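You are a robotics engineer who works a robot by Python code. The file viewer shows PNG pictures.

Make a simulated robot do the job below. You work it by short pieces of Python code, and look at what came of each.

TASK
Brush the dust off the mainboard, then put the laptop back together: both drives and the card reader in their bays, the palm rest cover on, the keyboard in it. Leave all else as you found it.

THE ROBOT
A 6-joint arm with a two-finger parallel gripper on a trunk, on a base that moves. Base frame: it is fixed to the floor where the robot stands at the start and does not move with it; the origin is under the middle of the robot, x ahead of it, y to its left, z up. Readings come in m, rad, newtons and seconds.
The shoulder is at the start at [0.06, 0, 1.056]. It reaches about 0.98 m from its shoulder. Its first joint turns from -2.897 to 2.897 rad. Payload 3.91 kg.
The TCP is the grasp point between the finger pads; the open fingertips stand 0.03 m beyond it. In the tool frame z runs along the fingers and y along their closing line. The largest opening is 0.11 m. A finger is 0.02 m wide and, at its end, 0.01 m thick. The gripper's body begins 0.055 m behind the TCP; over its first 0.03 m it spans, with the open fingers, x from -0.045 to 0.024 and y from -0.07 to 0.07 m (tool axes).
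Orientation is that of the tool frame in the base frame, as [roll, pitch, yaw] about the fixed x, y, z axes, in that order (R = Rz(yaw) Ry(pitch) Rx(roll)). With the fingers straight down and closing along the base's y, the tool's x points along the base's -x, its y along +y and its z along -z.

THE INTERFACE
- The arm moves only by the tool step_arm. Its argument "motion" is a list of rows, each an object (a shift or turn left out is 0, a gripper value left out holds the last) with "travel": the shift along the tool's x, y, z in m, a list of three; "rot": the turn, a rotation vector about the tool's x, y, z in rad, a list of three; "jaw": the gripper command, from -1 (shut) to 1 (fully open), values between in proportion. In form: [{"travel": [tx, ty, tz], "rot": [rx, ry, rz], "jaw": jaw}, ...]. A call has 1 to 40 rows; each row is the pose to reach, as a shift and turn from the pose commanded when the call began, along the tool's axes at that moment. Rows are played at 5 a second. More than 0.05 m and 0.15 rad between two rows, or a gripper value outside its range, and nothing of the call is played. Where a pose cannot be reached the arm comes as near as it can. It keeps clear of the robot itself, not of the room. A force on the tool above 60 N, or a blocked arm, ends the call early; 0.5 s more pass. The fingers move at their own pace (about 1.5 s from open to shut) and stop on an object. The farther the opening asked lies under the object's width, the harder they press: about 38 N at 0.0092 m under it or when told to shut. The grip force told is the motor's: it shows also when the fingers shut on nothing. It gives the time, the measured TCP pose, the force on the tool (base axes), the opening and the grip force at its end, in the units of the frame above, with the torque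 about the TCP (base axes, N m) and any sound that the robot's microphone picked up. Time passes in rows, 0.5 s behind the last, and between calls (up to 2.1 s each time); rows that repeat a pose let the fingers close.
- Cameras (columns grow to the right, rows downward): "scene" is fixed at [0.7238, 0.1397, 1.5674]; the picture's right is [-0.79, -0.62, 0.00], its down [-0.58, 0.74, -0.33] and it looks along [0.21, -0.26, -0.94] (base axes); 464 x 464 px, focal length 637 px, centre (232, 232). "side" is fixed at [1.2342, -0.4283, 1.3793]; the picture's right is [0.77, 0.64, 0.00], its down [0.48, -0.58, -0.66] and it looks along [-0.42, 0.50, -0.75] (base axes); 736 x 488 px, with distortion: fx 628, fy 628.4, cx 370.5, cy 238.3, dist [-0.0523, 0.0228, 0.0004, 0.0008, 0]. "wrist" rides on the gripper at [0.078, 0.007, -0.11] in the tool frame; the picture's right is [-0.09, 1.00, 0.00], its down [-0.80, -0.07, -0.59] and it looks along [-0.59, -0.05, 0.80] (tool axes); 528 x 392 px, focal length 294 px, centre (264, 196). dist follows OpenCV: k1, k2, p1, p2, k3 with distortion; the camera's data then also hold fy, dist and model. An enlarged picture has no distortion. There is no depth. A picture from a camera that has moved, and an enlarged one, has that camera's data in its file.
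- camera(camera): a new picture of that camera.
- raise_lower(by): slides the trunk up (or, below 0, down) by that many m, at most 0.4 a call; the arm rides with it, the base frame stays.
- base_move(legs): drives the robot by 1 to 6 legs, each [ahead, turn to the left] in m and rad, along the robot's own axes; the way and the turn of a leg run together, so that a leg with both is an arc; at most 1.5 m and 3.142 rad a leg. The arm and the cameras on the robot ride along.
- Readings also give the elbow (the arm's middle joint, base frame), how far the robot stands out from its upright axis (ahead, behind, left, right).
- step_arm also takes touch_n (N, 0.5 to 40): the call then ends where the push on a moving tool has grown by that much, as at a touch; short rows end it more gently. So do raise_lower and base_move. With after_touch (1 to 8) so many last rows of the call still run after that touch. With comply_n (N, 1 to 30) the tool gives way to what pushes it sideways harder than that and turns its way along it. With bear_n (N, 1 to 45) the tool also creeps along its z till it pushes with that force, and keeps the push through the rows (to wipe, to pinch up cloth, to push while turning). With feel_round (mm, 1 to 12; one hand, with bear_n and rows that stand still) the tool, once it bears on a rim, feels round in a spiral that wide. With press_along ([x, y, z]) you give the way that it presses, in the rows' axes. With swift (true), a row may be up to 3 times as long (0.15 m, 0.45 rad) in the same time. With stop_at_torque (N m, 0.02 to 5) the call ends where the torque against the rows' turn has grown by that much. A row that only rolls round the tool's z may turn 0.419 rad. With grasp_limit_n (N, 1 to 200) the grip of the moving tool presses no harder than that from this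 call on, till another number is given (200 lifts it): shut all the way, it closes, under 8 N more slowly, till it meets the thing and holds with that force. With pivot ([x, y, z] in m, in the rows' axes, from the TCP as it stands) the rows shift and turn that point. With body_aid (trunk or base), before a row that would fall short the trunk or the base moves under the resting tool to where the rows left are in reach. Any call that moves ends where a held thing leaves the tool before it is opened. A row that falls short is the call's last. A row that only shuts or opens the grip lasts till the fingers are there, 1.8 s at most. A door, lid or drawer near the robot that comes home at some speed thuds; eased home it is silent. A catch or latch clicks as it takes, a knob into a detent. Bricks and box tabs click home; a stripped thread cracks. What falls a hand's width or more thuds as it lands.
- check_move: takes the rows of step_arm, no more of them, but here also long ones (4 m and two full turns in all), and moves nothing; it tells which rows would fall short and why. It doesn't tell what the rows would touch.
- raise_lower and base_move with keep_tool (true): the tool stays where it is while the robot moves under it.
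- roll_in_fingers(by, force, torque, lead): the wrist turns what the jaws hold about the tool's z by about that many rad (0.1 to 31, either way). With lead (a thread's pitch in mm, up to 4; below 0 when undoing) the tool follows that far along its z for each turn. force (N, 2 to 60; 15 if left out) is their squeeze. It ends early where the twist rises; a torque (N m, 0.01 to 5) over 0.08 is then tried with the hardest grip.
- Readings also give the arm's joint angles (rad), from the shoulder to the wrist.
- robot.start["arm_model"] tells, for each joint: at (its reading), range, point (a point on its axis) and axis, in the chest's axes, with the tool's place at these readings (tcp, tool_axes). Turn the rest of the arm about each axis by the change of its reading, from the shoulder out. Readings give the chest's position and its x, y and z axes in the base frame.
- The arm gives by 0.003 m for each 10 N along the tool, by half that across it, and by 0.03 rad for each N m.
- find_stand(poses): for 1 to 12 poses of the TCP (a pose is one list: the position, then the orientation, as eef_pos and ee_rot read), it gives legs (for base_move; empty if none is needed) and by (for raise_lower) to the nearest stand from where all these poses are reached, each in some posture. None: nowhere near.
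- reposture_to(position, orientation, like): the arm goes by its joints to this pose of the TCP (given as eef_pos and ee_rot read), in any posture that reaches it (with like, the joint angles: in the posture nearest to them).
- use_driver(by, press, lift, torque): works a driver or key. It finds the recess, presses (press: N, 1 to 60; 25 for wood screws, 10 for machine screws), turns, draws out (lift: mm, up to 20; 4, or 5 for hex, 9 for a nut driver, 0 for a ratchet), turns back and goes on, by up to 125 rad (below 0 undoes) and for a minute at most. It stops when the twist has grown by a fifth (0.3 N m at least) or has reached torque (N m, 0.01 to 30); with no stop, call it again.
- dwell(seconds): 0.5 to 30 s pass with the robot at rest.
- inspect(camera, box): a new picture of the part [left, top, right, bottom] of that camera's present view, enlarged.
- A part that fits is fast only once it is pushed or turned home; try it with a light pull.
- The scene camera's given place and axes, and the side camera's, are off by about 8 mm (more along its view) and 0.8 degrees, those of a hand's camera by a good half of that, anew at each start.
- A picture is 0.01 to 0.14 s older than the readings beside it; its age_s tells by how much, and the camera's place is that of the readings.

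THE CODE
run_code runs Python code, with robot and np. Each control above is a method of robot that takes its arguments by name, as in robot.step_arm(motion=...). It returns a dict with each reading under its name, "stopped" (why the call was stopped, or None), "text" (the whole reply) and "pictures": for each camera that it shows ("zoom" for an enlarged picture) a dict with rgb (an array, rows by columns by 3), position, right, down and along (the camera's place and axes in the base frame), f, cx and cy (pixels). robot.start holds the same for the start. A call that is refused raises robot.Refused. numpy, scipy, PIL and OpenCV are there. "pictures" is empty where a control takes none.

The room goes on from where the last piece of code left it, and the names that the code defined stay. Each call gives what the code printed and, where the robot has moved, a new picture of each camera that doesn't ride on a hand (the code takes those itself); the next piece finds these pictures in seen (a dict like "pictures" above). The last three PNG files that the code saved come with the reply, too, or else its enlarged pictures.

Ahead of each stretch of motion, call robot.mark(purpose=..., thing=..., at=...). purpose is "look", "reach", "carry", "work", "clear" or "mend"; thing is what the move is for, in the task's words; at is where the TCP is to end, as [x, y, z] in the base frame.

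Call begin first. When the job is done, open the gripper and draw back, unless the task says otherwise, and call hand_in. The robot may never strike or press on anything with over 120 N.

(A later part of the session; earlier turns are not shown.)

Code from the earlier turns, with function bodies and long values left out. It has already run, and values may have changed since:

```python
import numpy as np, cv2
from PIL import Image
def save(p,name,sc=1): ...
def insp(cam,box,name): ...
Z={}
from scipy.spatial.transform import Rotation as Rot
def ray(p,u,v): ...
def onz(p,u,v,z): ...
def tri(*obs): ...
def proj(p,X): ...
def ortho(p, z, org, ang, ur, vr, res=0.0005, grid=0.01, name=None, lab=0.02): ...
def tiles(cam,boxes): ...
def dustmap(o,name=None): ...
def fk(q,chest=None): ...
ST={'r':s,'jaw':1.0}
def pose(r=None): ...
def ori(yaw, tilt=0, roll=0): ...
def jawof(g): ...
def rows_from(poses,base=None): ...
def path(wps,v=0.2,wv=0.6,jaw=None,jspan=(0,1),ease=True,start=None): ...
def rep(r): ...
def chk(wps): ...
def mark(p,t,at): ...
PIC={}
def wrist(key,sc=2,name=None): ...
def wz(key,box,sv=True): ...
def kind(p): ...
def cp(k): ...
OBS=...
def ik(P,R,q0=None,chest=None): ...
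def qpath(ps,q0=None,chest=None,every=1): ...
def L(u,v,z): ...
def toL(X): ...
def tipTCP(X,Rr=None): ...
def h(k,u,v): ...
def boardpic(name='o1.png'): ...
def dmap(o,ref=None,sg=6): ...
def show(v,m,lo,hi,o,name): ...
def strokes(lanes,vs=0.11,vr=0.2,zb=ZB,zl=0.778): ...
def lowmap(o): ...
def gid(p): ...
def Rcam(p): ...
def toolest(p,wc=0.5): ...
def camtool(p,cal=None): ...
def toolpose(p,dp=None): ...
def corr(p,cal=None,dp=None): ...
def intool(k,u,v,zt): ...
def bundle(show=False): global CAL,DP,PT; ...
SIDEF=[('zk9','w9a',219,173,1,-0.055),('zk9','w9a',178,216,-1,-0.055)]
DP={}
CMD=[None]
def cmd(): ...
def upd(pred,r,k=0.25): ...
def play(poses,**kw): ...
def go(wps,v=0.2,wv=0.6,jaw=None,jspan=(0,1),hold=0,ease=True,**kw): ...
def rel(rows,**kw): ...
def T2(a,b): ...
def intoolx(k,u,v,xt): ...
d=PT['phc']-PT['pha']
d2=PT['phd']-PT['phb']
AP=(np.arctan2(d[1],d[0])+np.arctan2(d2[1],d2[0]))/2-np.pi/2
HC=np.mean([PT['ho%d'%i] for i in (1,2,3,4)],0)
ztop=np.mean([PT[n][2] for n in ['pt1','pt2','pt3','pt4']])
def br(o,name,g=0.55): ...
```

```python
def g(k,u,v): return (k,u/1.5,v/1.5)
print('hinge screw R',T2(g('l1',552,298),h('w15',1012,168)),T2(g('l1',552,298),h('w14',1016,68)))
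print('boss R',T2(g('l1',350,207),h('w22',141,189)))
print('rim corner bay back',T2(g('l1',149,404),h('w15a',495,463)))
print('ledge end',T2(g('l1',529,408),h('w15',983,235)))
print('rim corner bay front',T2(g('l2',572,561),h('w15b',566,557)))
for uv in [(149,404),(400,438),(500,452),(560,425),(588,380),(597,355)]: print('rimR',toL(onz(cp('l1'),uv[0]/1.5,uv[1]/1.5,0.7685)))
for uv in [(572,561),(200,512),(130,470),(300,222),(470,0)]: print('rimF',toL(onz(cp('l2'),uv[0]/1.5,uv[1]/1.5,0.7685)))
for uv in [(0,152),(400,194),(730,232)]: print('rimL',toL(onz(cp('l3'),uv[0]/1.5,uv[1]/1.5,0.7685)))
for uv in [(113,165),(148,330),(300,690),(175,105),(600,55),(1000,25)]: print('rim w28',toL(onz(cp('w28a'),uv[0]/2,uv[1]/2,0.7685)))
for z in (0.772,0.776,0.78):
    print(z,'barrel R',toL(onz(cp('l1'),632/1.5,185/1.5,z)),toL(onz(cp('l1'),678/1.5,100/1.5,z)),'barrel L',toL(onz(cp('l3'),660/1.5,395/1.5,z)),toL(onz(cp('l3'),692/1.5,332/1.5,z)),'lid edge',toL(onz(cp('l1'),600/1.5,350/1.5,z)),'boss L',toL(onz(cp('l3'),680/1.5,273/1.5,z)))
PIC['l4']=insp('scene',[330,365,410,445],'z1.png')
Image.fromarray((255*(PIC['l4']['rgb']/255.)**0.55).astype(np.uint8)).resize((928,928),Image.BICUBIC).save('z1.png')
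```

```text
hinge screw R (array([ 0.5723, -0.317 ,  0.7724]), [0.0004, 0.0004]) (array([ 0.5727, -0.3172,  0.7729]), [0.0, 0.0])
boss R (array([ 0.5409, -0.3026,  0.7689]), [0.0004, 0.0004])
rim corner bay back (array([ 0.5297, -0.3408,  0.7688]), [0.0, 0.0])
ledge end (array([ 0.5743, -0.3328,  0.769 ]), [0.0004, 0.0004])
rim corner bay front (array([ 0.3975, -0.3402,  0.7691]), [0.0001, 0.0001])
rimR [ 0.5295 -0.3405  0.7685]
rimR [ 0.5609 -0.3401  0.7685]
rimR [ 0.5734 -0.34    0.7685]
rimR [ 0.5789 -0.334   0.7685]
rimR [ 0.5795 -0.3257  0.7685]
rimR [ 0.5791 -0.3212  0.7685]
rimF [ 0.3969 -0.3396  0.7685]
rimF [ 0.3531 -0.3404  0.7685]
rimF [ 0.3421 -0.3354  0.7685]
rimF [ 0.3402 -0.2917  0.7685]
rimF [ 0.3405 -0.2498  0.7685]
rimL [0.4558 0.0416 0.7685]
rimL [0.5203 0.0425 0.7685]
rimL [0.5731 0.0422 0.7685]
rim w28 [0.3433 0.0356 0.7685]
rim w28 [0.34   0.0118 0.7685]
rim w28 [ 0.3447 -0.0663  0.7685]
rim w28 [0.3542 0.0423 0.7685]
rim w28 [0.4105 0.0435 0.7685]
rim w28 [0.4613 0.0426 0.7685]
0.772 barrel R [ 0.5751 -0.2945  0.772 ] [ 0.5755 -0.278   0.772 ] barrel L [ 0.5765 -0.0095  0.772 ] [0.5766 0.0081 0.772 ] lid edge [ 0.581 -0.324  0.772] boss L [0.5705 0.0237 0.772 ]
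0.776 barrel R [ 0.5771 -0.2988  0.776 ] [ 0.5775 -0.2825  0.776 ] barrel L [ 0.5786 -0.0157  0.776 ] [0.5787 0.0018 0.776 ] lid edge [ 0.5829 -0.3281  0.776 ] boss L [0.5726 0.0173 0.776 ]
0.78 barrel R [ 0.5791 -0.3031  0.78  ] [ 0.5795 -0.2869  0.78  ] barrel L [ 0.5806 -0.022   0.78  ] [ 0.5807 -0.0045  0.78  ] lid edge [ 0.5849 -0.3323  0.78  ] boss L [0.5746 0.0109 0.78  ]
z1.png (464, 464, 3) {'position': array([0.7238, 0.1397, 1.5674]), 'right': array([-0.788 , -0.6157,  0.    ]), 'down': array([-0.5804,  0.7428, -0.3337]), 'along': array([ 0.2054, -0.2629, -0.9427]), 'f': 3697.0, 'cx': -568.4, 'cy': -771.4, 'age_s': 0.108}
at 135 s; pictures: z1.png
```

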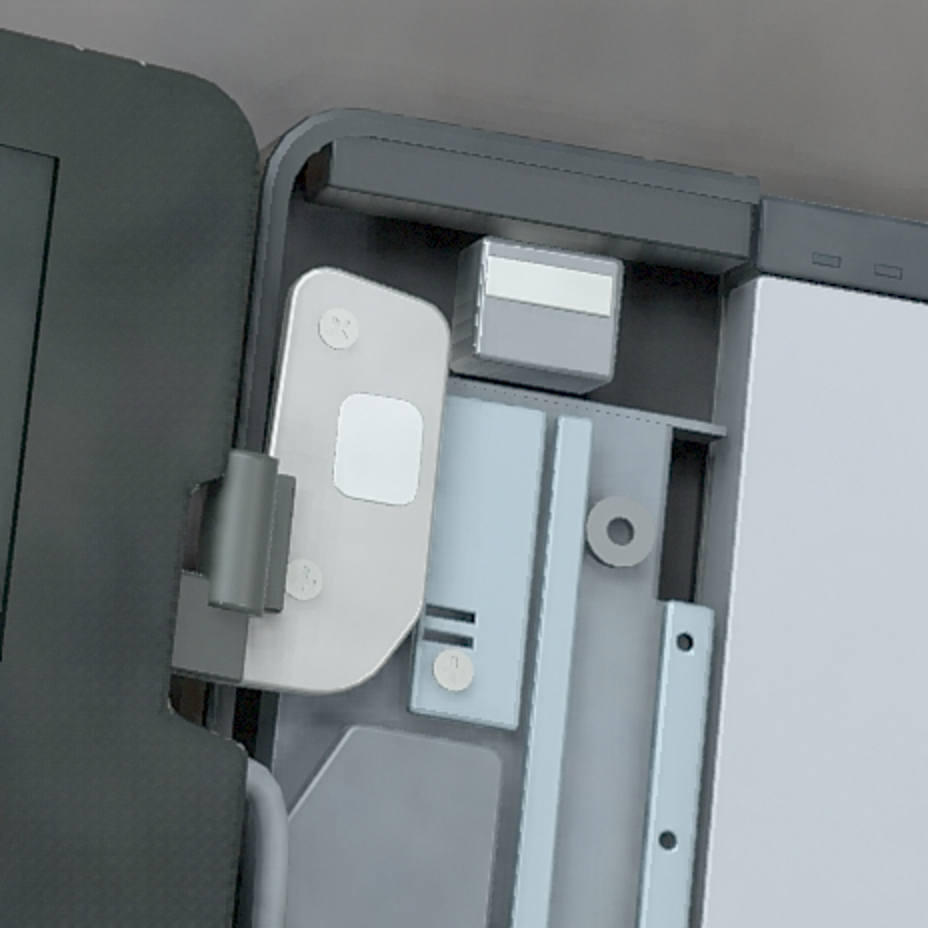

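```python
PIC['col']=Z['col']
def hline(k,u,v):
    o,d=ray(cp(k),u,v);return o[:2],d[:2]/np.linalg.norm(d[:2])
for uv in [(0,170),(20,130),(55,110),(118,385),(160,350),(150,78),(228,270),(185,325)]:
    o,d=hline('col',*uv);print(uv,'y at x=0.05,0.1,0.15:',[round(o[1]+d[1]*(x-o[0])/d[0],3) for x in (0.05,0.1,0.15)])
for z in (0.2,0.25,0.3):
    print(z,[onz(cp('w20'),u/2,v/2,z)[:2] for u,v in [(977,217),(868,343)]],onz(cp('w26'),11,64,z)[:2],[onz(cp('w5'),u/2,v/2,z)[:2] for u,v in [(500,240),(690,322),(790,8)]])
print(tri((cp('w20'),434,171.5),(cp('w26'),11,64)),tri((cp('w20'),434,171.5),(cp('w5'),398,4)))
EP=np.array([np.cos(AP),np.sin(AP),0]);EB=np.array([-np.sin(AP),np.cos(AP),0])
def PP(a,b,z): return np.array([HC[0],HC[1],z])+a*EP+b*EB
GP=PP(-0.062,0,0.7845);RP=ori(np.degrees(AP)+90)
e=Rot.from_matrix(RP).as_euler('xyz')
print(robot.find_stand(poses=[list(GP)+list(e),list(GP+[0.02,-0.04,0.12])+list(e)])['text'])
for d in (0.1,0.12,0.14):
    ch=(np.array([d,0,1.055]),np.eye(3));print(d,ik(GP,RP,[0,1.1,0,1,0,1,-1.9],ch),ik(GP+[0.03,-0.05,0.12],RP,[0,1.1,0,1,0,1,-1.9],ch))
print('lid corner',T2(('p2',259,342),('p1',349,1)))
```

```text
(0, 170) y at x=0.05,0.1,0.15: [np.float64(-0.122), np.float64(-0.135), np.float64(-0.148)]
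(20, 130) y at x=0.05,0.1,0.15: [np.float64(-0.092), np.float64(-0.107), np.float64(-0.121)]
(55, 110) y at x=0.05,0.1,0.15: [np.float64(-0.059), np.float64(-0.075), np.float64(-0.09)]
(118, 385) y at x=0.05,0.1,0.15: [np.float64(-0.12), np.float64(-0.133), np.float64(-0.146)]
(160, 350) y at x=0.05,0.1,0.15: [np.float64(-0.069), np.float64(-0.084), np.float64(-0.1)]
(150, 78) y at x=0.05,0.1,0.15: [np.float64(0.028), np.float64(0.009), np.float64(-0.011)]
(228, 270) y at x=0.05,0.1,0.15: [np.float64(0.026), np.float64(0.007), np.float64(-0.012)]
(185, 325) y at x=0.05,0.1,0.15: [np.float64(-0.036), np.float64(-0.053), np.float64(-0.069)]
0.2 [array([-0.1514, -0.0879]), array([-0.1576,  0.1093])] [-0.1352 -0.1249] [array([ 0.2633, -0.1267]), array([0.2622, 0.1363]), array([-0.1253,  0.0871])]
0.25 [array([-0.1081, -0.0895]), array([-0.1139,  0.0939])] [-0.1029 -0.099 ] [array([ 0.2689, -0.1194]), array([0.2678, 0.1263]), array([-0.0942,  0.0803])]
0.3 [array([-0.0647, -0.0912]), array([-0.0701,  0.0784])] [-0.0705 -0.073 ] [array([ 0.2745, -0.1121]), array([0.2735, 0.1163]), array([-0.0631,  0.0736])]
(array([0.0595, 0.0249, 0.4721]), [0.0162, 0.0162]) (array([-0.0604,  0.0766,  0.3097]), [0.0016, 0.0016])
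legs: [[0.3, 0.0]]
by: 0.0
0.1 (array([ 0.0272,  1.2716,  0.    ,  0.8086, -0.0001,  1.0613, -1.9417]), np.float64(1.2232594856296342e-08)) (array([ 0.0913,  1.3075,  0.    ,  0.4006, -0.0001,  1.4334, -2.0058]), np.float64(1.011791449464194e-07))
0.12 (array([ 0.028 ,  1.201 ,  0.    ,  0.9613, -0.0001,  0.9791, -1.9425]), np.float64(1.4737098267207864e-08)) (array([ 0.0938,  1.1644,  0.    ,  0.6949, -0.0001,  1.2822, -2.0083]), np.float64(2.148276933328405e-08))
0.14 (array([ 0.0288,  1.1426,  0.    ,  1.0893, -0.0001,  0.9095, -1.9433]), np.float64(3.467763503764859e-09)) (array([ 0.0963,  1.0773,  0.    ,  0.8725, -0.0001,  1.1916, -2.0108]), np.float64(8.01807968010366e-09))
lid corner (array([ 0.7995, -0.3315,  0.8584]), [0.0, 0.0])
at 135 s; pictures: scene, side
```

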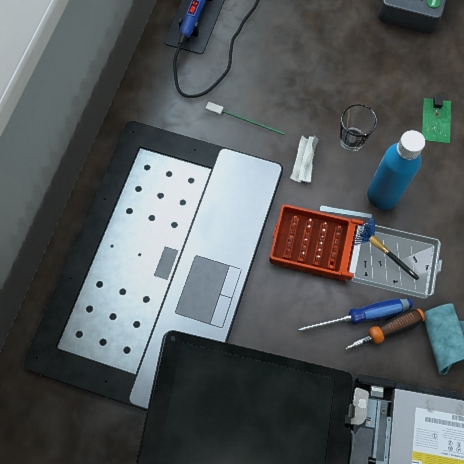

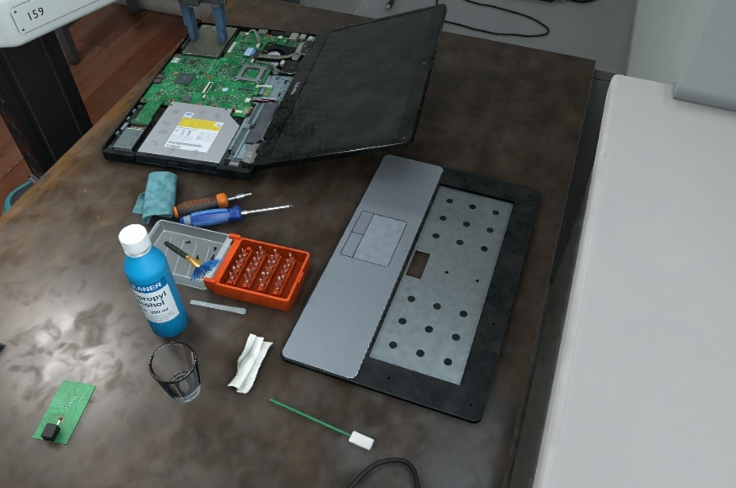

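```python
P,R=cmd();CMD[0]=(P,R)
D=0.16
H1=np.array([GP[0]-D+0.005,GP[1]-0.008,0.915])
mark('reach','palm rest cover',GP)
go([(P+[0,0,0.03],R),(L(0.47,-0.13,0.885),ori(-5)),(L(0.57,-0.27,0.915),ori(60)),(H1,RP)],v=0.2,wv=0.68,jaw=1,jspan=(0.1,0.8))
r=robot.base_move(legs=[[D,0]]);ST['r']=r;rep(r);CMD[0]=pose();print(r['robot x, y, heading'],r['chest axes'])
wrist('w30');
```

```text
t 141.3 pos [0.7392, -0.0312, 0.9106] rot [3.138, 0.001, -1.228] F [0.9, 0.6, 1.2] T [0.01, 0.0, 0.0] gap 0.1099 gf 0.1 stop None
   q [0.045, 0.92, 0.0, 1.175, 0.0, 1.051, -1.958] chest [0.0002, -0.001, 1.0566]
   > joints allow a turn about the tool's z of: [4.887, -1.047]
   L [ 0.638  -0.3746  0.9106] cmdL [ 0.6393 -0.3724  0.9139]
t 143.3 pos [0.8996, -0.0309, 0.9103] rot [3.138, 0.0, -1.23] F [0.9, 0.4, -1.0] T [0.02, -0.01, 0.03] gap 0.1099 gf 0.1 stop None
   q [0.045, 0.918, 0.0, 1.178, 0.0, 1.049, -1.957] chest [0.1611, -0.0002, 1.0548]
[0.1613, -0.0003, 0.002] [[1.0, 0.0002, -0.0006], [-0.0002, 1.0, 0.0], [0.0006, 0.0, 1.0]]
at 143 s; pictures: scene, side, w30.png
```

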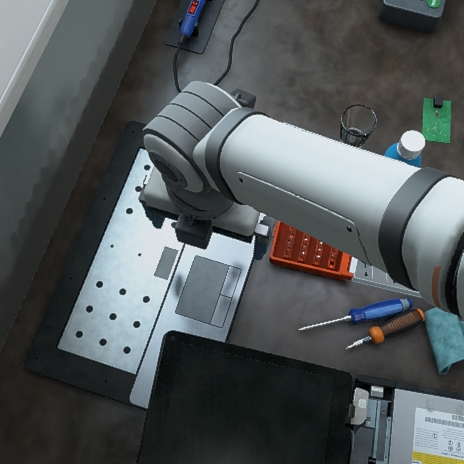

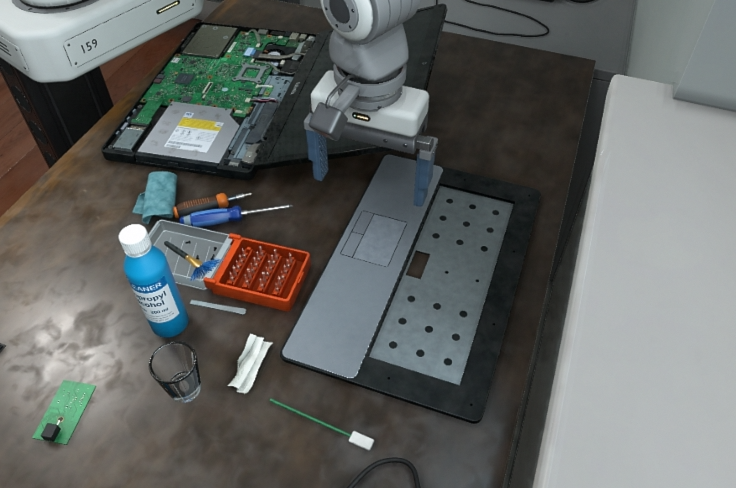

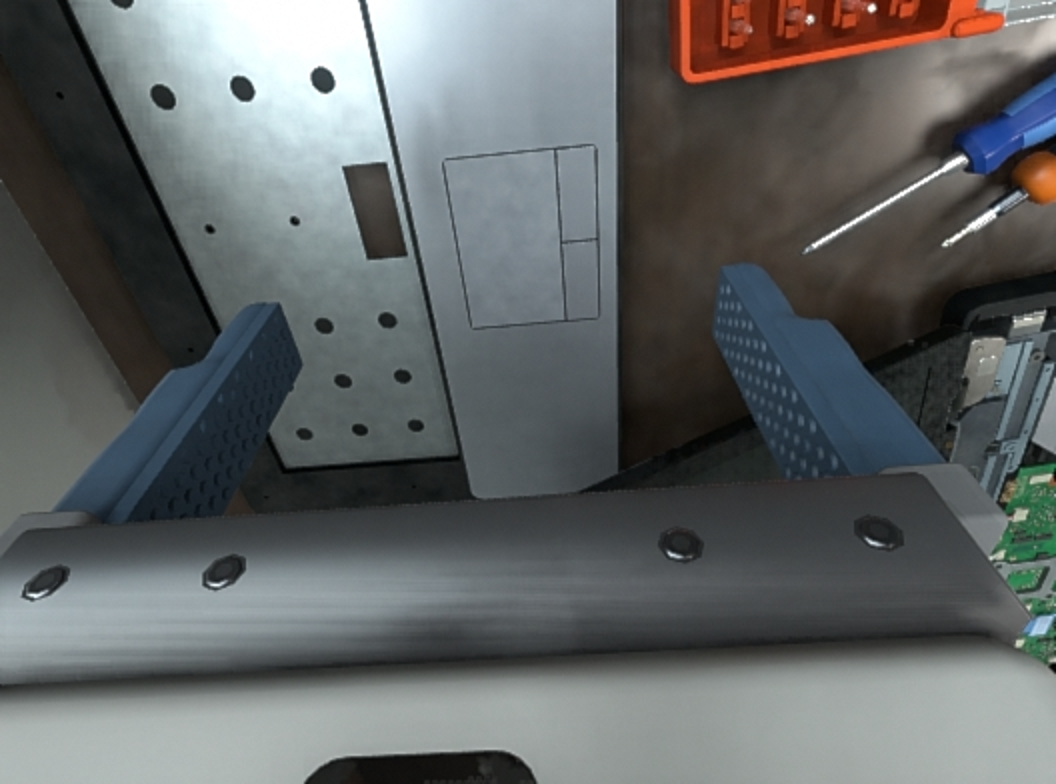

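```python
wz('w30a',[140,40,330,180],sv=False)
for n,uv in {'tp1':(563,242),'tp2':(598,239),'tp3':(566,320),'tp4':(556,149),'ho1':(407,256),'ho2':(368,259),'ho3':(343,166),'ho4':(387,162),'pd1':(387,320),'ps1':(295,221),'phc':(415,425),'phd':(305,434),'bluetip':(804,254),'ortip':(942,247)}.items():
    print(n,proj(cp('w30'),PT[n])*2-uv);OBS[n].append(h('w30',*uv))
bundle();print(DP[gid(PIC['w30'])])
HC=np.mean([PT['ho%d'%i] for i in (1,2,3,4)],0);print(HC)
d=PT['phc']-PT['pha'];d2=PT['phd']-PT['phb'];AP=(np.arctan2(d[1],d[0])+np.arctan2(d2[1],d2[0]))/2-np.pi/2;print(np.degrees(AP))
EP=np.array([np.cos(AP),np.sin(AP),0]);EB=np.array([-np.sin(AP),np.cos(AP),0])
GP=PP(-0.062,0,HC[2]+0.0305);RP=ori(np.degrees(AP)+90)
CMD[0]=toolpose(PIC['w30'])
go([(GP+[0,0,0.06],RP),(GP+[0,0,0.018],RP)],v=0.12,hold=1)
wrist('w31');wz('w31a',[60,60,420,270]);Z['k']=insp('side',[320,170,470,290],'z1.png');PIC['zk31']=Z['k']
```

```text
tp1 [1.967  1.9391]
tp2 [2.1942 1.3046]
tp3 [2.7942 1.969 ]
tp4 [1.7646 1.2226]
ho1 [3.0338 1.2938]
ho2 [0.8877 2.7445]
ho3 [0.6121 1.412 ]
ho4 [1.9744 0.9805]
pd1 [1.8485 2.0472]
ps1 [0.7886 1.4605]
phc [1.8807 2.0284]
phd [0.4252 2.1259]
bluetip [ 3.4601 -1.6991]
ortip [2.2471 1.2023]
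cal [[ 0.0064 -0.0012  0.0047 -0.0032  0.0045  0.0028]
 [-0.0025 -0.0017 -0.0008  0.0024  0.0034  0.0053]
 [-0.0064 -0.0018 -0.0042  0.0045 -0.0005  0.0067]] finger [0.0096 0.0296 0.0009] cost 59.773640476239166
worst mm [(('bluetip', 'w30'), 1.0), (('pcb1', 'C0'), 1.0), (('collar', 'zf'), 0.9), (('disc', 'w12'), 0.9), (('ortip', 'w1'), 0.9), (('bluetip', 'C0'), 0.8)] median 0.13135381519268652
[-0.0004  0.      0.0003  0.0001  0.0001  0.0003]
[0.9532 0.001  0.7534]
19.700487250104025
t 145.1 pos [0.8965, -0.0209, 0.8024] rot [3.138, 0.0, -1.23] F [1.3, -0.3, 0.5] T [0.01, 0.04, 0.04] gap 0.1099 gf 0.0 stop None
   q [0.03, 1.065, 0.0, 1.204, 0.0, 0.874, -1.941] chest [0.1607, -0.0002, 1.0549]
   > joints allow a turn about the tool's z of: [4.887, -1.047]
   L [ 0.7818 -0.4393  0.8024] cmdL [ 0.781  -0.4381  0.802 ]
z1.png (486, 736, 3) {'position': array([ 1.2342, -0.4283,  1.3793]), 'right': array([0.7653, 0.6437, 0.    ]), 'down': array([ 0.4837, -0.5751, -0.6598]), 'along': array([-0.4247,  0.5049, -0.7515]), 'f': 2543.7, 'cx': 268.5, 'cy': 276.9, 'age_s': 0.104}
at 145 s; pictures: scene, side, w31.png, w31a.png, z1.png
```

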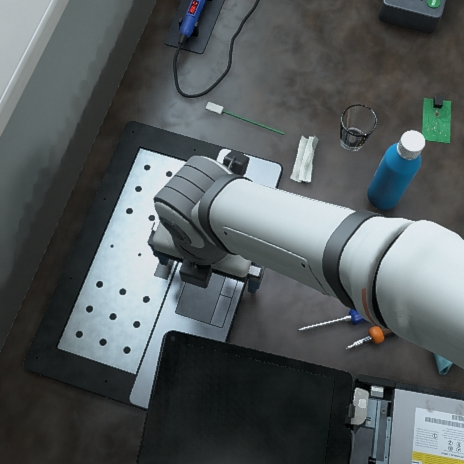

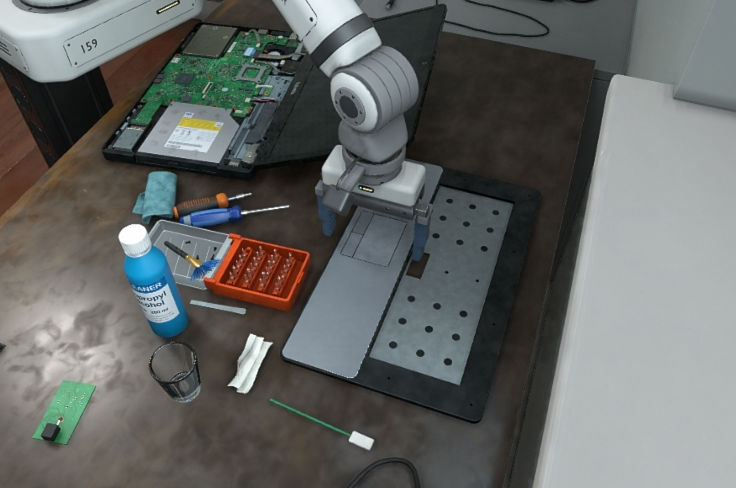

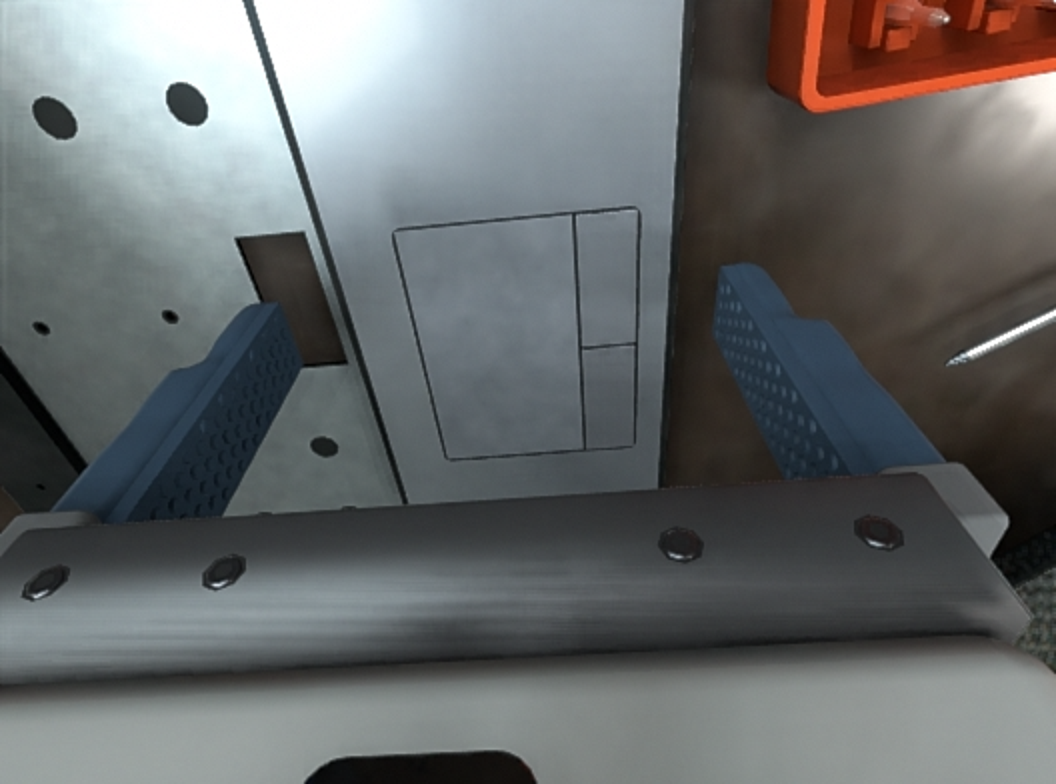

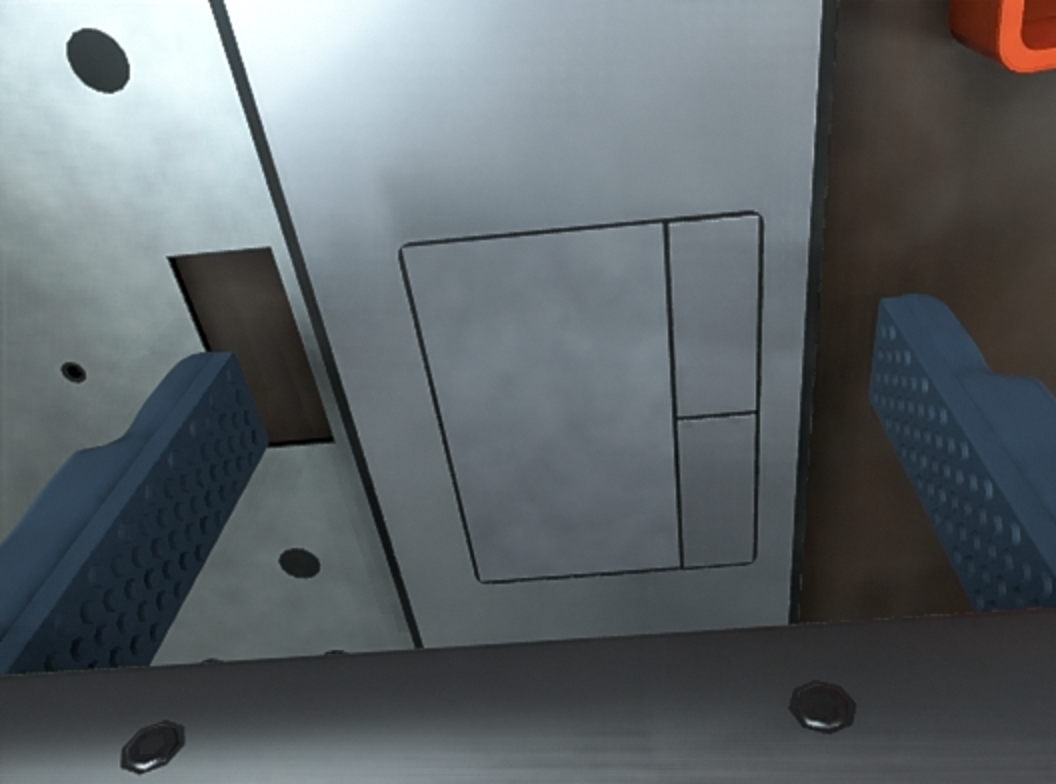

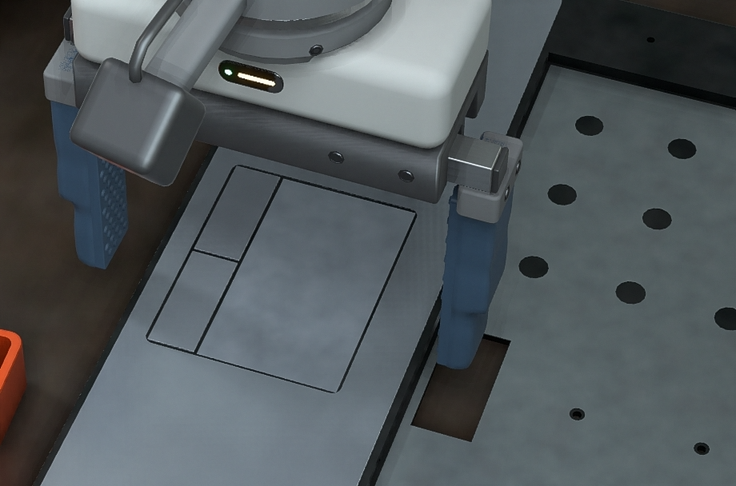

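```python
for n,uv in {'tp1':(677,418),'tp2':(757,411),'tp3':(682,568),'tp4':(666,221),'ho1':(334,442),'ho3':(167,257),'ho4':(271,247),'pd1':(299,563),'ps1':(73,372)}.items(): OBS[n].append(h('w31a',*uv))
OBS['bluetip'].append(h('w31',946,366))
OBS['tp1'].append(('zk31',239,261));OBS['tp4'].append(('zk31',197,353));OBS['ho3'].append(('zk31',472,441));OBS['ho4'].append(('zk31',412,425))
SIDEF+=[('zk31','w31',106,268,1,0.055)]
bundle()
P,R=toolpose(PIC['w31']);CMD[0]=(P,cmd()[1])
T={n:R.T@(PT[n]-P) for n in ['tp1','tp2','tp3','tp4','ho1','ho2','ho3','ho4','pd1','ps1']}
for n in T: print(n,T[n])
ztp=np.mean([T['tp%d'%i][2] for i in (1,2,3,4)]);zfl=np.mean([T[n][2] for n in ['ho1','ho3','ho4','pd1','ps1']])
for uv in [(209,0),(414,647),(838,0),(797,622),(822,300)]: print(uv,intool('w31a',*uv,ztp+0.0003))
print(ztp,zfl)
```

```text
cal [[ 0.0063 -0.0012  0.0047 -0.0031  0.0046  0.0028]
 [-0.0023 -0.0013 -0.0011  0.0026  0.0032  0.0055]
 [-0.0068 -0.0017 -0.0044  0.0049 -0.0002  0.007 ]] finger [0.0096 0.0296 0.0009] cost 65.50090275441529
worst mm [(('bluetip', 'C0'), 1.5), (('bluetip', 'S0'), 1.1), (('bluetip', 'w31'), 1.0), (('pcb1', 'C0'), 0.9), (('collar', 'zf'), 0.9), (('ortip', 'w1'), 0.9)] median 0.13928541387131588
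tp1 [-0.0204  0.0218  0.044 ]
tp2 [-0.0201  0.038   0.0442]
tp3 [-0.0617  0.0216  0.0443]
tp4 [0.0209 0.0209 0.044 ]
ho1 [-0.0222 -0.0513  0.0483]
ho2 [-0.0225 -0.071   0.0483]
ho3 [ 0.0209 -0.0712  0.0484]
ho4 [ 0.021  -0.0515  0.0486]
pd1 [-0.0556 -0.0691  0.0483]
ps1 [-0.0008 -0.0991  0.0481]
(209, 0) [ 0.0614 -0.047   0.0444]
(414, 647) [-0.0826 -0.0465  0.0444]
(838, 0) [0.0529 0.0488 0.0444]
(797, 622) [-0.0825  0.0492  0.0444]
(822, 300) [0.0032 0.0496 0.0444]
0.04412082117254127 0.04834140390575669
at 145 s; pictures: none, as the robot has not moved
```

```python
r=rel([([-0.0007,0.001,0.007],),([-0.0007,0.001,0.014],),([-0.0007,0.001,0.0175],),([-0.0007,0.001,0.0175],)],touch_n=4)
if not r['stopped']: r=rel([([0,0,0],None,-1)])
wz('w32a',[60,60,420,270]);Z['k']=insp('side',[320,170,470,290],'z1.png');PIC['zk32']=Z['k']
```

```text
t 146.3 pos [0.8939, -0.0209, 0.7846] rot [3.138, 0.0, -1.23] F [0.0, 0.6, -0.1] T [0.0, 0.0, 0.0] gap 0.1099 gf 0.1 stop None
   q [0.03, 1.091, 0.0, 1.204, 0.0, 0.848, -1.939] chest [0.1609, -0.0002, 1.0549]
   > joints allow a turn about the tool's z of: [4.887, -1.047]
   L [ 0.7795 -0.4381  0.7846] cmdL [ 0.7806 -0.4378  0.7845]
t 147.3 pos [0.8934, -0.0207, 0.7843] rot [3.138, 0.0, -1.231] F [-0.3, 0.3, 0.1] T [0.06, -0.28, 0.07] gap 0.0963 gf 37.7 stop None
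   q [0.03, 1.091, 0.0, 1.206, 0.0, 0.848, -1.939] chest [0.1607, -0.0002, 1.0549]
   > mean force: [0.35, -0.42, 0.43]
   > joints allow a turn about the tool's z of: [4.887, -1.047]
   L [ 0.7791 -0.4377  0.7843] cmdL [ 0.7802 -0.4378  0.7844]
z1.png (486, 736, 3) {'position': array([ 1.2342, -0.4283,  1.3793]), 'right': array([0.7653, 0.6437, 0.    ]), 'down': array([ 0.4837, -0.5751, -0.6598]), 'along': array([-0.4247,  0.5049, -0.7515]), 'f': 2543.7, 'cx': 268.5, 'cy': 276.9, 'age_s': 0.121}
at 147 s; pictures: scene, side, w32a.png, z1.png
```

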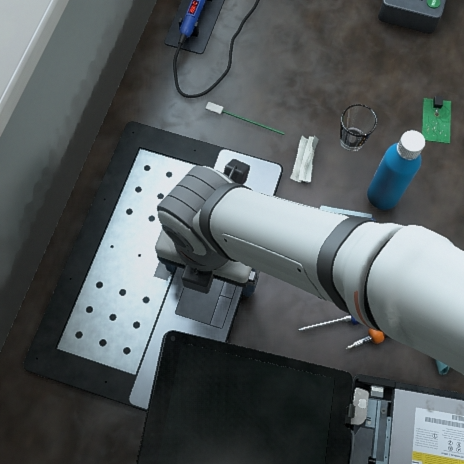

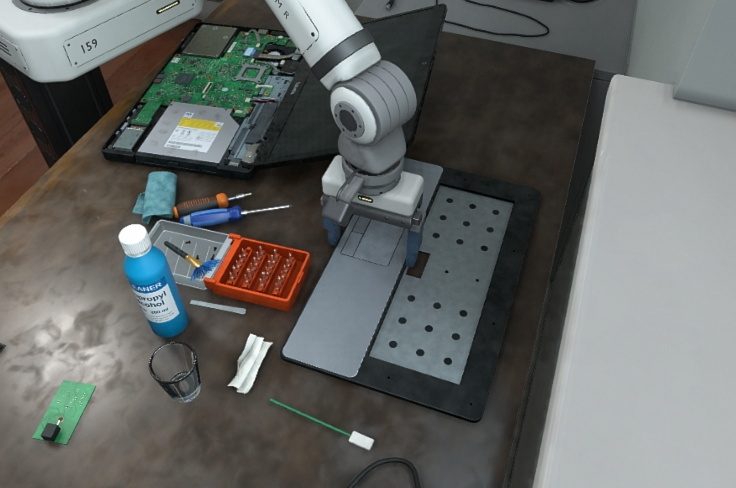

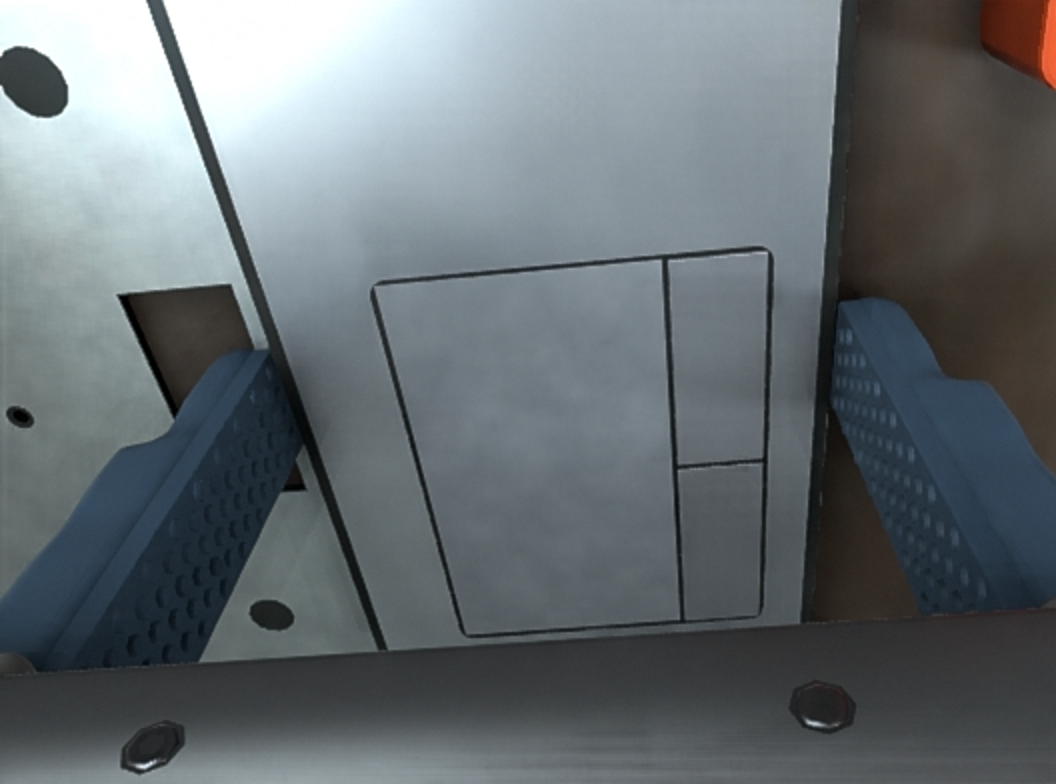

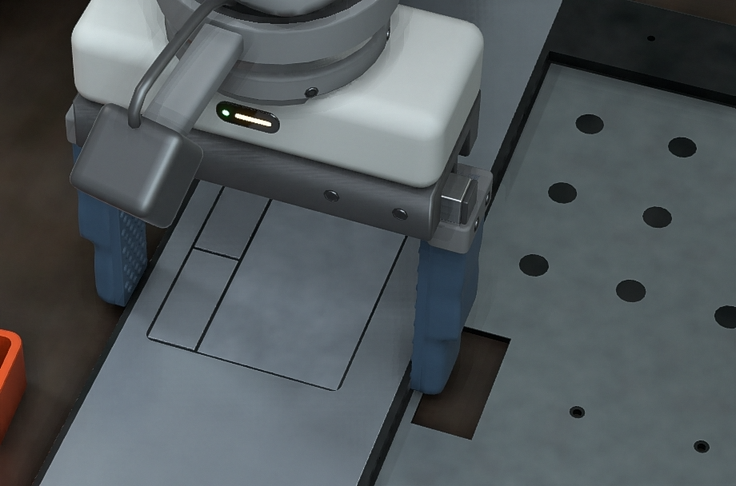

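```python
P,R=cmd();GPc=P.copy()
mark('carry','palm rest cover',L(0.3907,-0.149,0.806))
r=go([(P+[0,0,0.014],R),(P+[0,0,0.03]-0.02*EB,R),(P+[0,0,0.042]-0.112*EB,R)],v=0.07,hold=2)
wz('w33a',[60,60,420,270]);
```

```text
t 150.0 pos [0.9313, -0.1253, 0.8263] rot [-3.137, -0.001, -1.23] F [0.7, 0.7, -1.6] T [-0.04, 0.12, 0.0] gap 0.0963 gf 37.5 stop None
   q [0.175, 1.152, 0.0, 0.942, 0.002, 1.044, -2.087] chest [0.161, -0.0002, 1.0549]
   > mean force: [0.05, -0.22, -2.16]
   > joints allow a turn about the tool's z of: [5.061, -0.873]
   L [ 0.7635 -0.5479  0.8263] cmdL [ 0.7639 -0.5484  0.8264]
at 150 s; pictures: scene, side, w33a.png
```

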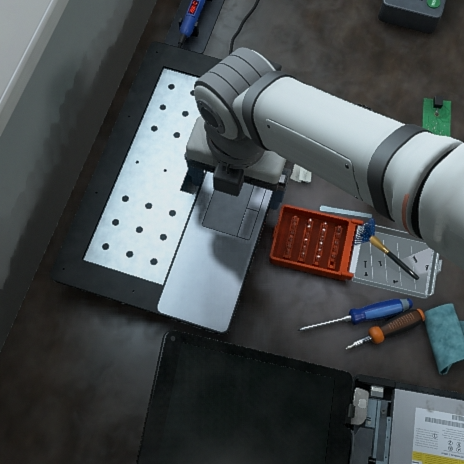

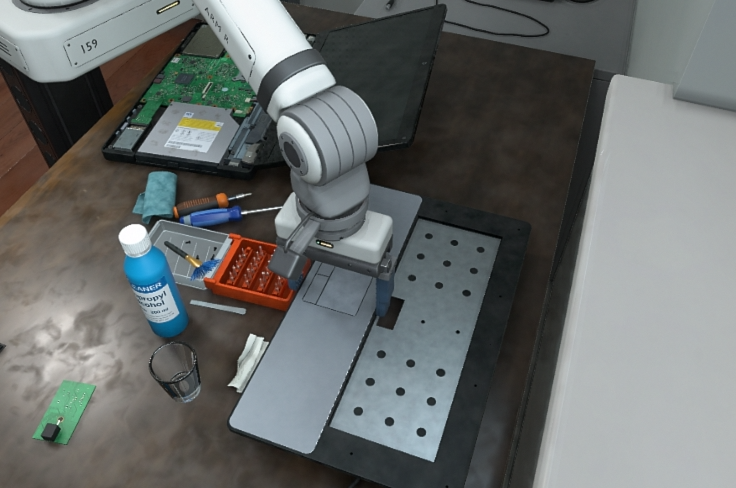

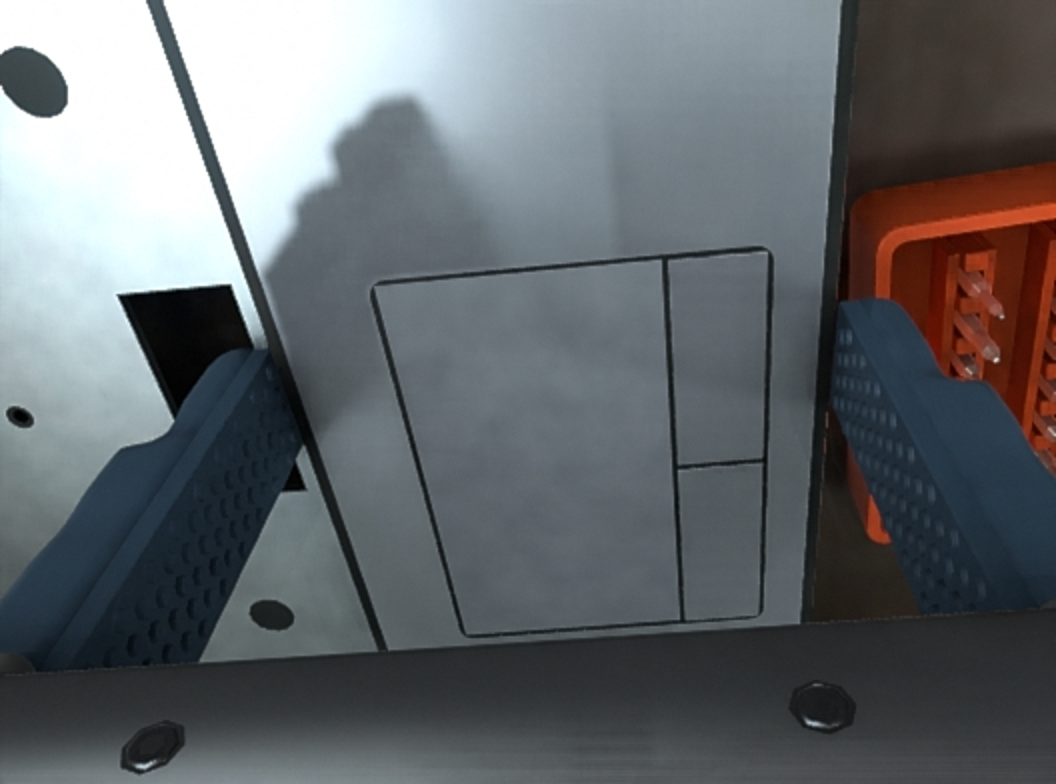

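```python
P,R=cmd();RP2=ori(118)
D2=0.20
HV=L(0.3905,-0.149,0.925)
ps=path([(P+[0,0,0.07],R),(L(0.757,-0.54,0.945),R),(L(0.70,-0.39,0.96),ori(114)),(HV+[D2,0,0],RP2)],v=0.13,start=(P,R))
qpath(ps,every=6)
r=play(ps)
if not r['stopped']:
    r=robot.base_move(legs=[[-D2,0]]);ST['r']=r;rep(r);CMD[0]=pose();print(r['robot x, y, heading'],toL(pose()[0]))
wrist('w34');
```

```text
0 [ 0.932 -0.126  0.836] [ 0.17  1.14  0.    0.93 -0.    1.07 -2.09] 0.0
6 [ 0.905 -0.107  0.951] [ 0.16  0.91  0.    1.08 -0.    1.16 -2.08] 0.0
12 [ 0.78  -0.005  0.959] [ 0.01  0.58  0.    1.68 -0.    0.88 -2.01] 0.0
18 [0.642 0.047 0.933] [-0.11  0.36  0.    2.15 -0.    0.63 -1.94] 0.0
20 [0.615 0.052 0.925] [-0.13  0.33  0.    2.24 -0.    0.57 -1.93] 0.0
t 154.6 pos [0.6135, 0.0497, 0.926] rot [-3.139, -0.002, -1.081] F [-0.8, -0.4, -2.3] T [-0.04, 0.11, -0.01] gap 0.0963 gf 37.5 stop None
   q [-0.131, 0.328, 0.0, 2.248, -0.003, 0.564, -1.925] chest [0.1608, -0.0002, 1.0549]
   > joints allow a turn about the tool's z of: [4.887, -1.047]
   L [ 0.565  -0.2441  0.926 ] cmdL [ 0.5666 -0.2432  0.9253]
t 156.3 pos [0.415, 0.0511, 0.9251] rot [-3.141, -0.002, -1.083] F [0.0, -0.3, -1.9] T [-0.08, 0.1, -0.01] gap 0.0963 gf 37.1 stop None
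   q [-0.131, 0.328, 0.0, 2.246, -0.003, 0.565, -1.925] chest [-0.037, -0.0005, 1.0567]
[-0.0388, 0.0019, 0.001] [ 0.3904 -0.1497  0.9251]
at 156 s; pictures: scene, side, w34.png
```

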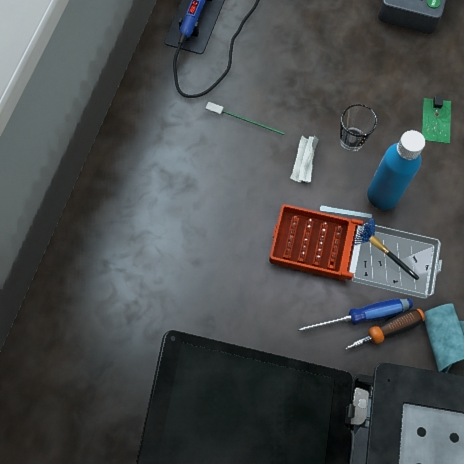

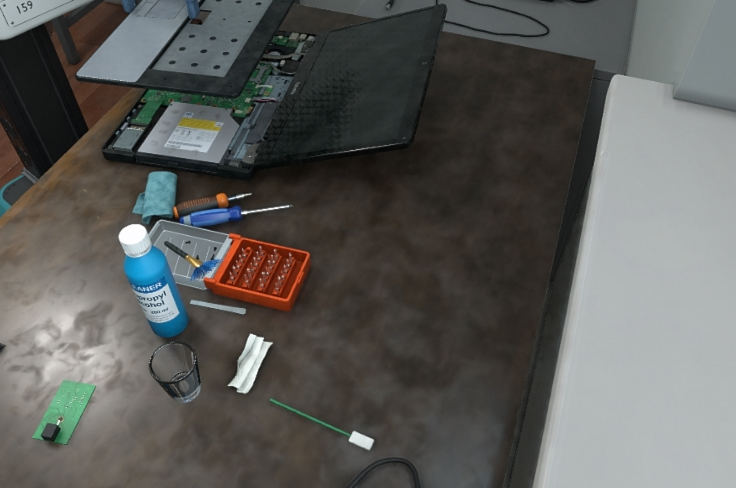

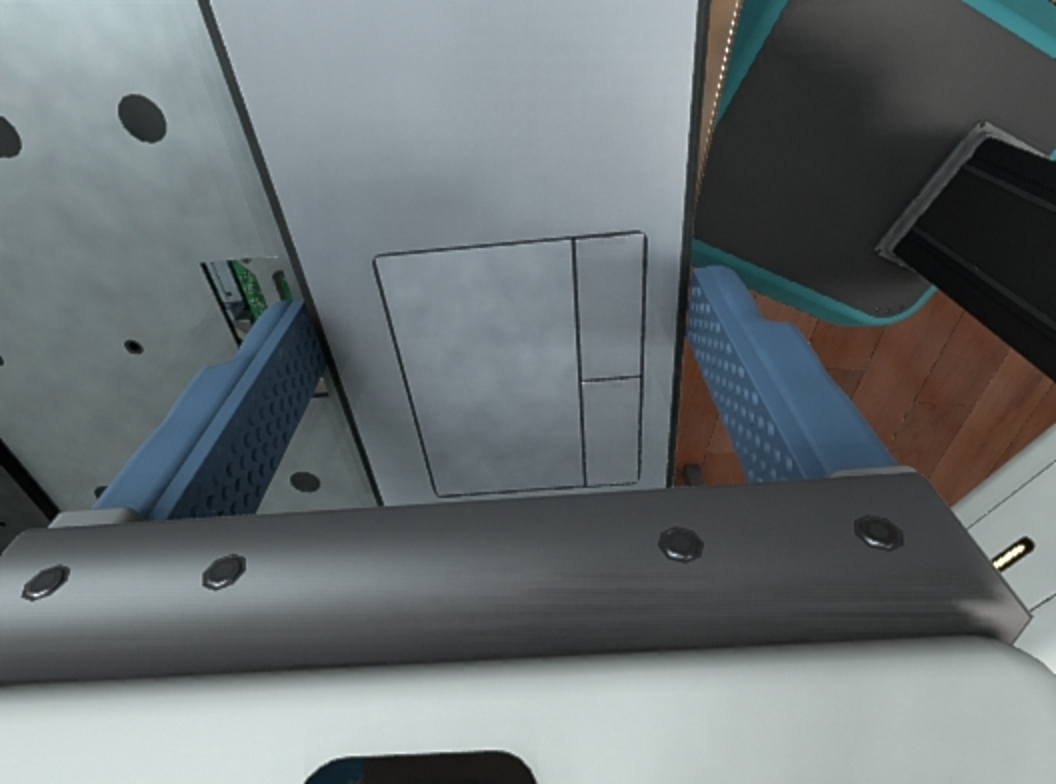

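```python
P,R=cmd()
r=go([(L(0.3900,-0.149,0.87),RP2),(L(0.3900,-0.149,0.818),RP2)],v=0.1,hold=3)
PIC['c1']=insp('side',[85,0,335,190],'z1.png')
PIC['c2']=insp('scene',[335,355,464,464],'z2.png')
PIC['c3']=insp('side',[95,105,275,185],'z3.png')
for k,n in zip(['c1','c2','c3'],['z1.png','z2.png','z3.png']):
    im=Image.fromarray((255*(PIC[k]['rgb']/255.)**0.55).astype(np.uint8));im.resize((int(im.width*1.5),int(im.height*1.5)),Image.BICUBIC).save(n)
p=robot.inspect(camera='wrist',box=[60,60,420,270])['pictures']['zoom'];p['tool']=pose();PIC['w35a']=p
```

```text
t 158.4 pos [0.4147, 0.0508, 0.8181] rot [-3.141, -0.002, -1.083] F [-0.3, 0.1, -1.7] T [-0.02, 0.09, -0.02] gap 0.0961 gf 37.7 stop None
   q [-0.133, 0.588, 0.0, 2.264, -0.007, 0.288, -1.92] chest [-0.0373, -0.0005, 1.0568]
   > mean force: [-0.16, -0.13, -1.75]
   > joints allow a turn about the tool's z of: [4.887, -1.047]
   L [ 0.39   -0.1498  0.8181] cmdL [ 0.39   -0.1492  0.818 ]
z1.png (486, 736, 3) {'position': array([ 1.2342, -0.4283,  1.3793]), 'right': array([0.7653, 0.6437, 0.    ]), 'down': array([ 0.4837, -0.5751, -0.6598]), 'along': array([-0.4247,  0.5049, -0.7515]), 'f': 1574.3, 'cx': 776.7, 'cy': 607.5, 'age_s': 0.112}
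z2.png (464, 464, 3) {'position': array([0.7238, 0.1397, 1.5674]), 'right': array([-0.788 , -0.6157,  0.    ]), 'down': array([-0.5804,  0.7428, -0.3337]), 'along': array([ 0.2054, -0.2629, -0.9427]), 'f': 2292.7, 'cx': -370.5, 'cy': -370.5, 'age_s': 0.114}
z3.png (486, 736, 3) {'position': array([ 1.2342, -0.4283,  1.3793]), 'right': array([0.7653, 0.6437, 0.    ]), 'down': array([ 0.4837, -0.5751, -0.6598]), 'along': array([-0.4247,  0.5049, -0.7515]), 'f': 2521.2, 'cx': 1120.0, 'cy': 621.1, 'age_s': 0.112}
at 158 s; pictures: scene, side, z1.png, z2.png, z3.png
```

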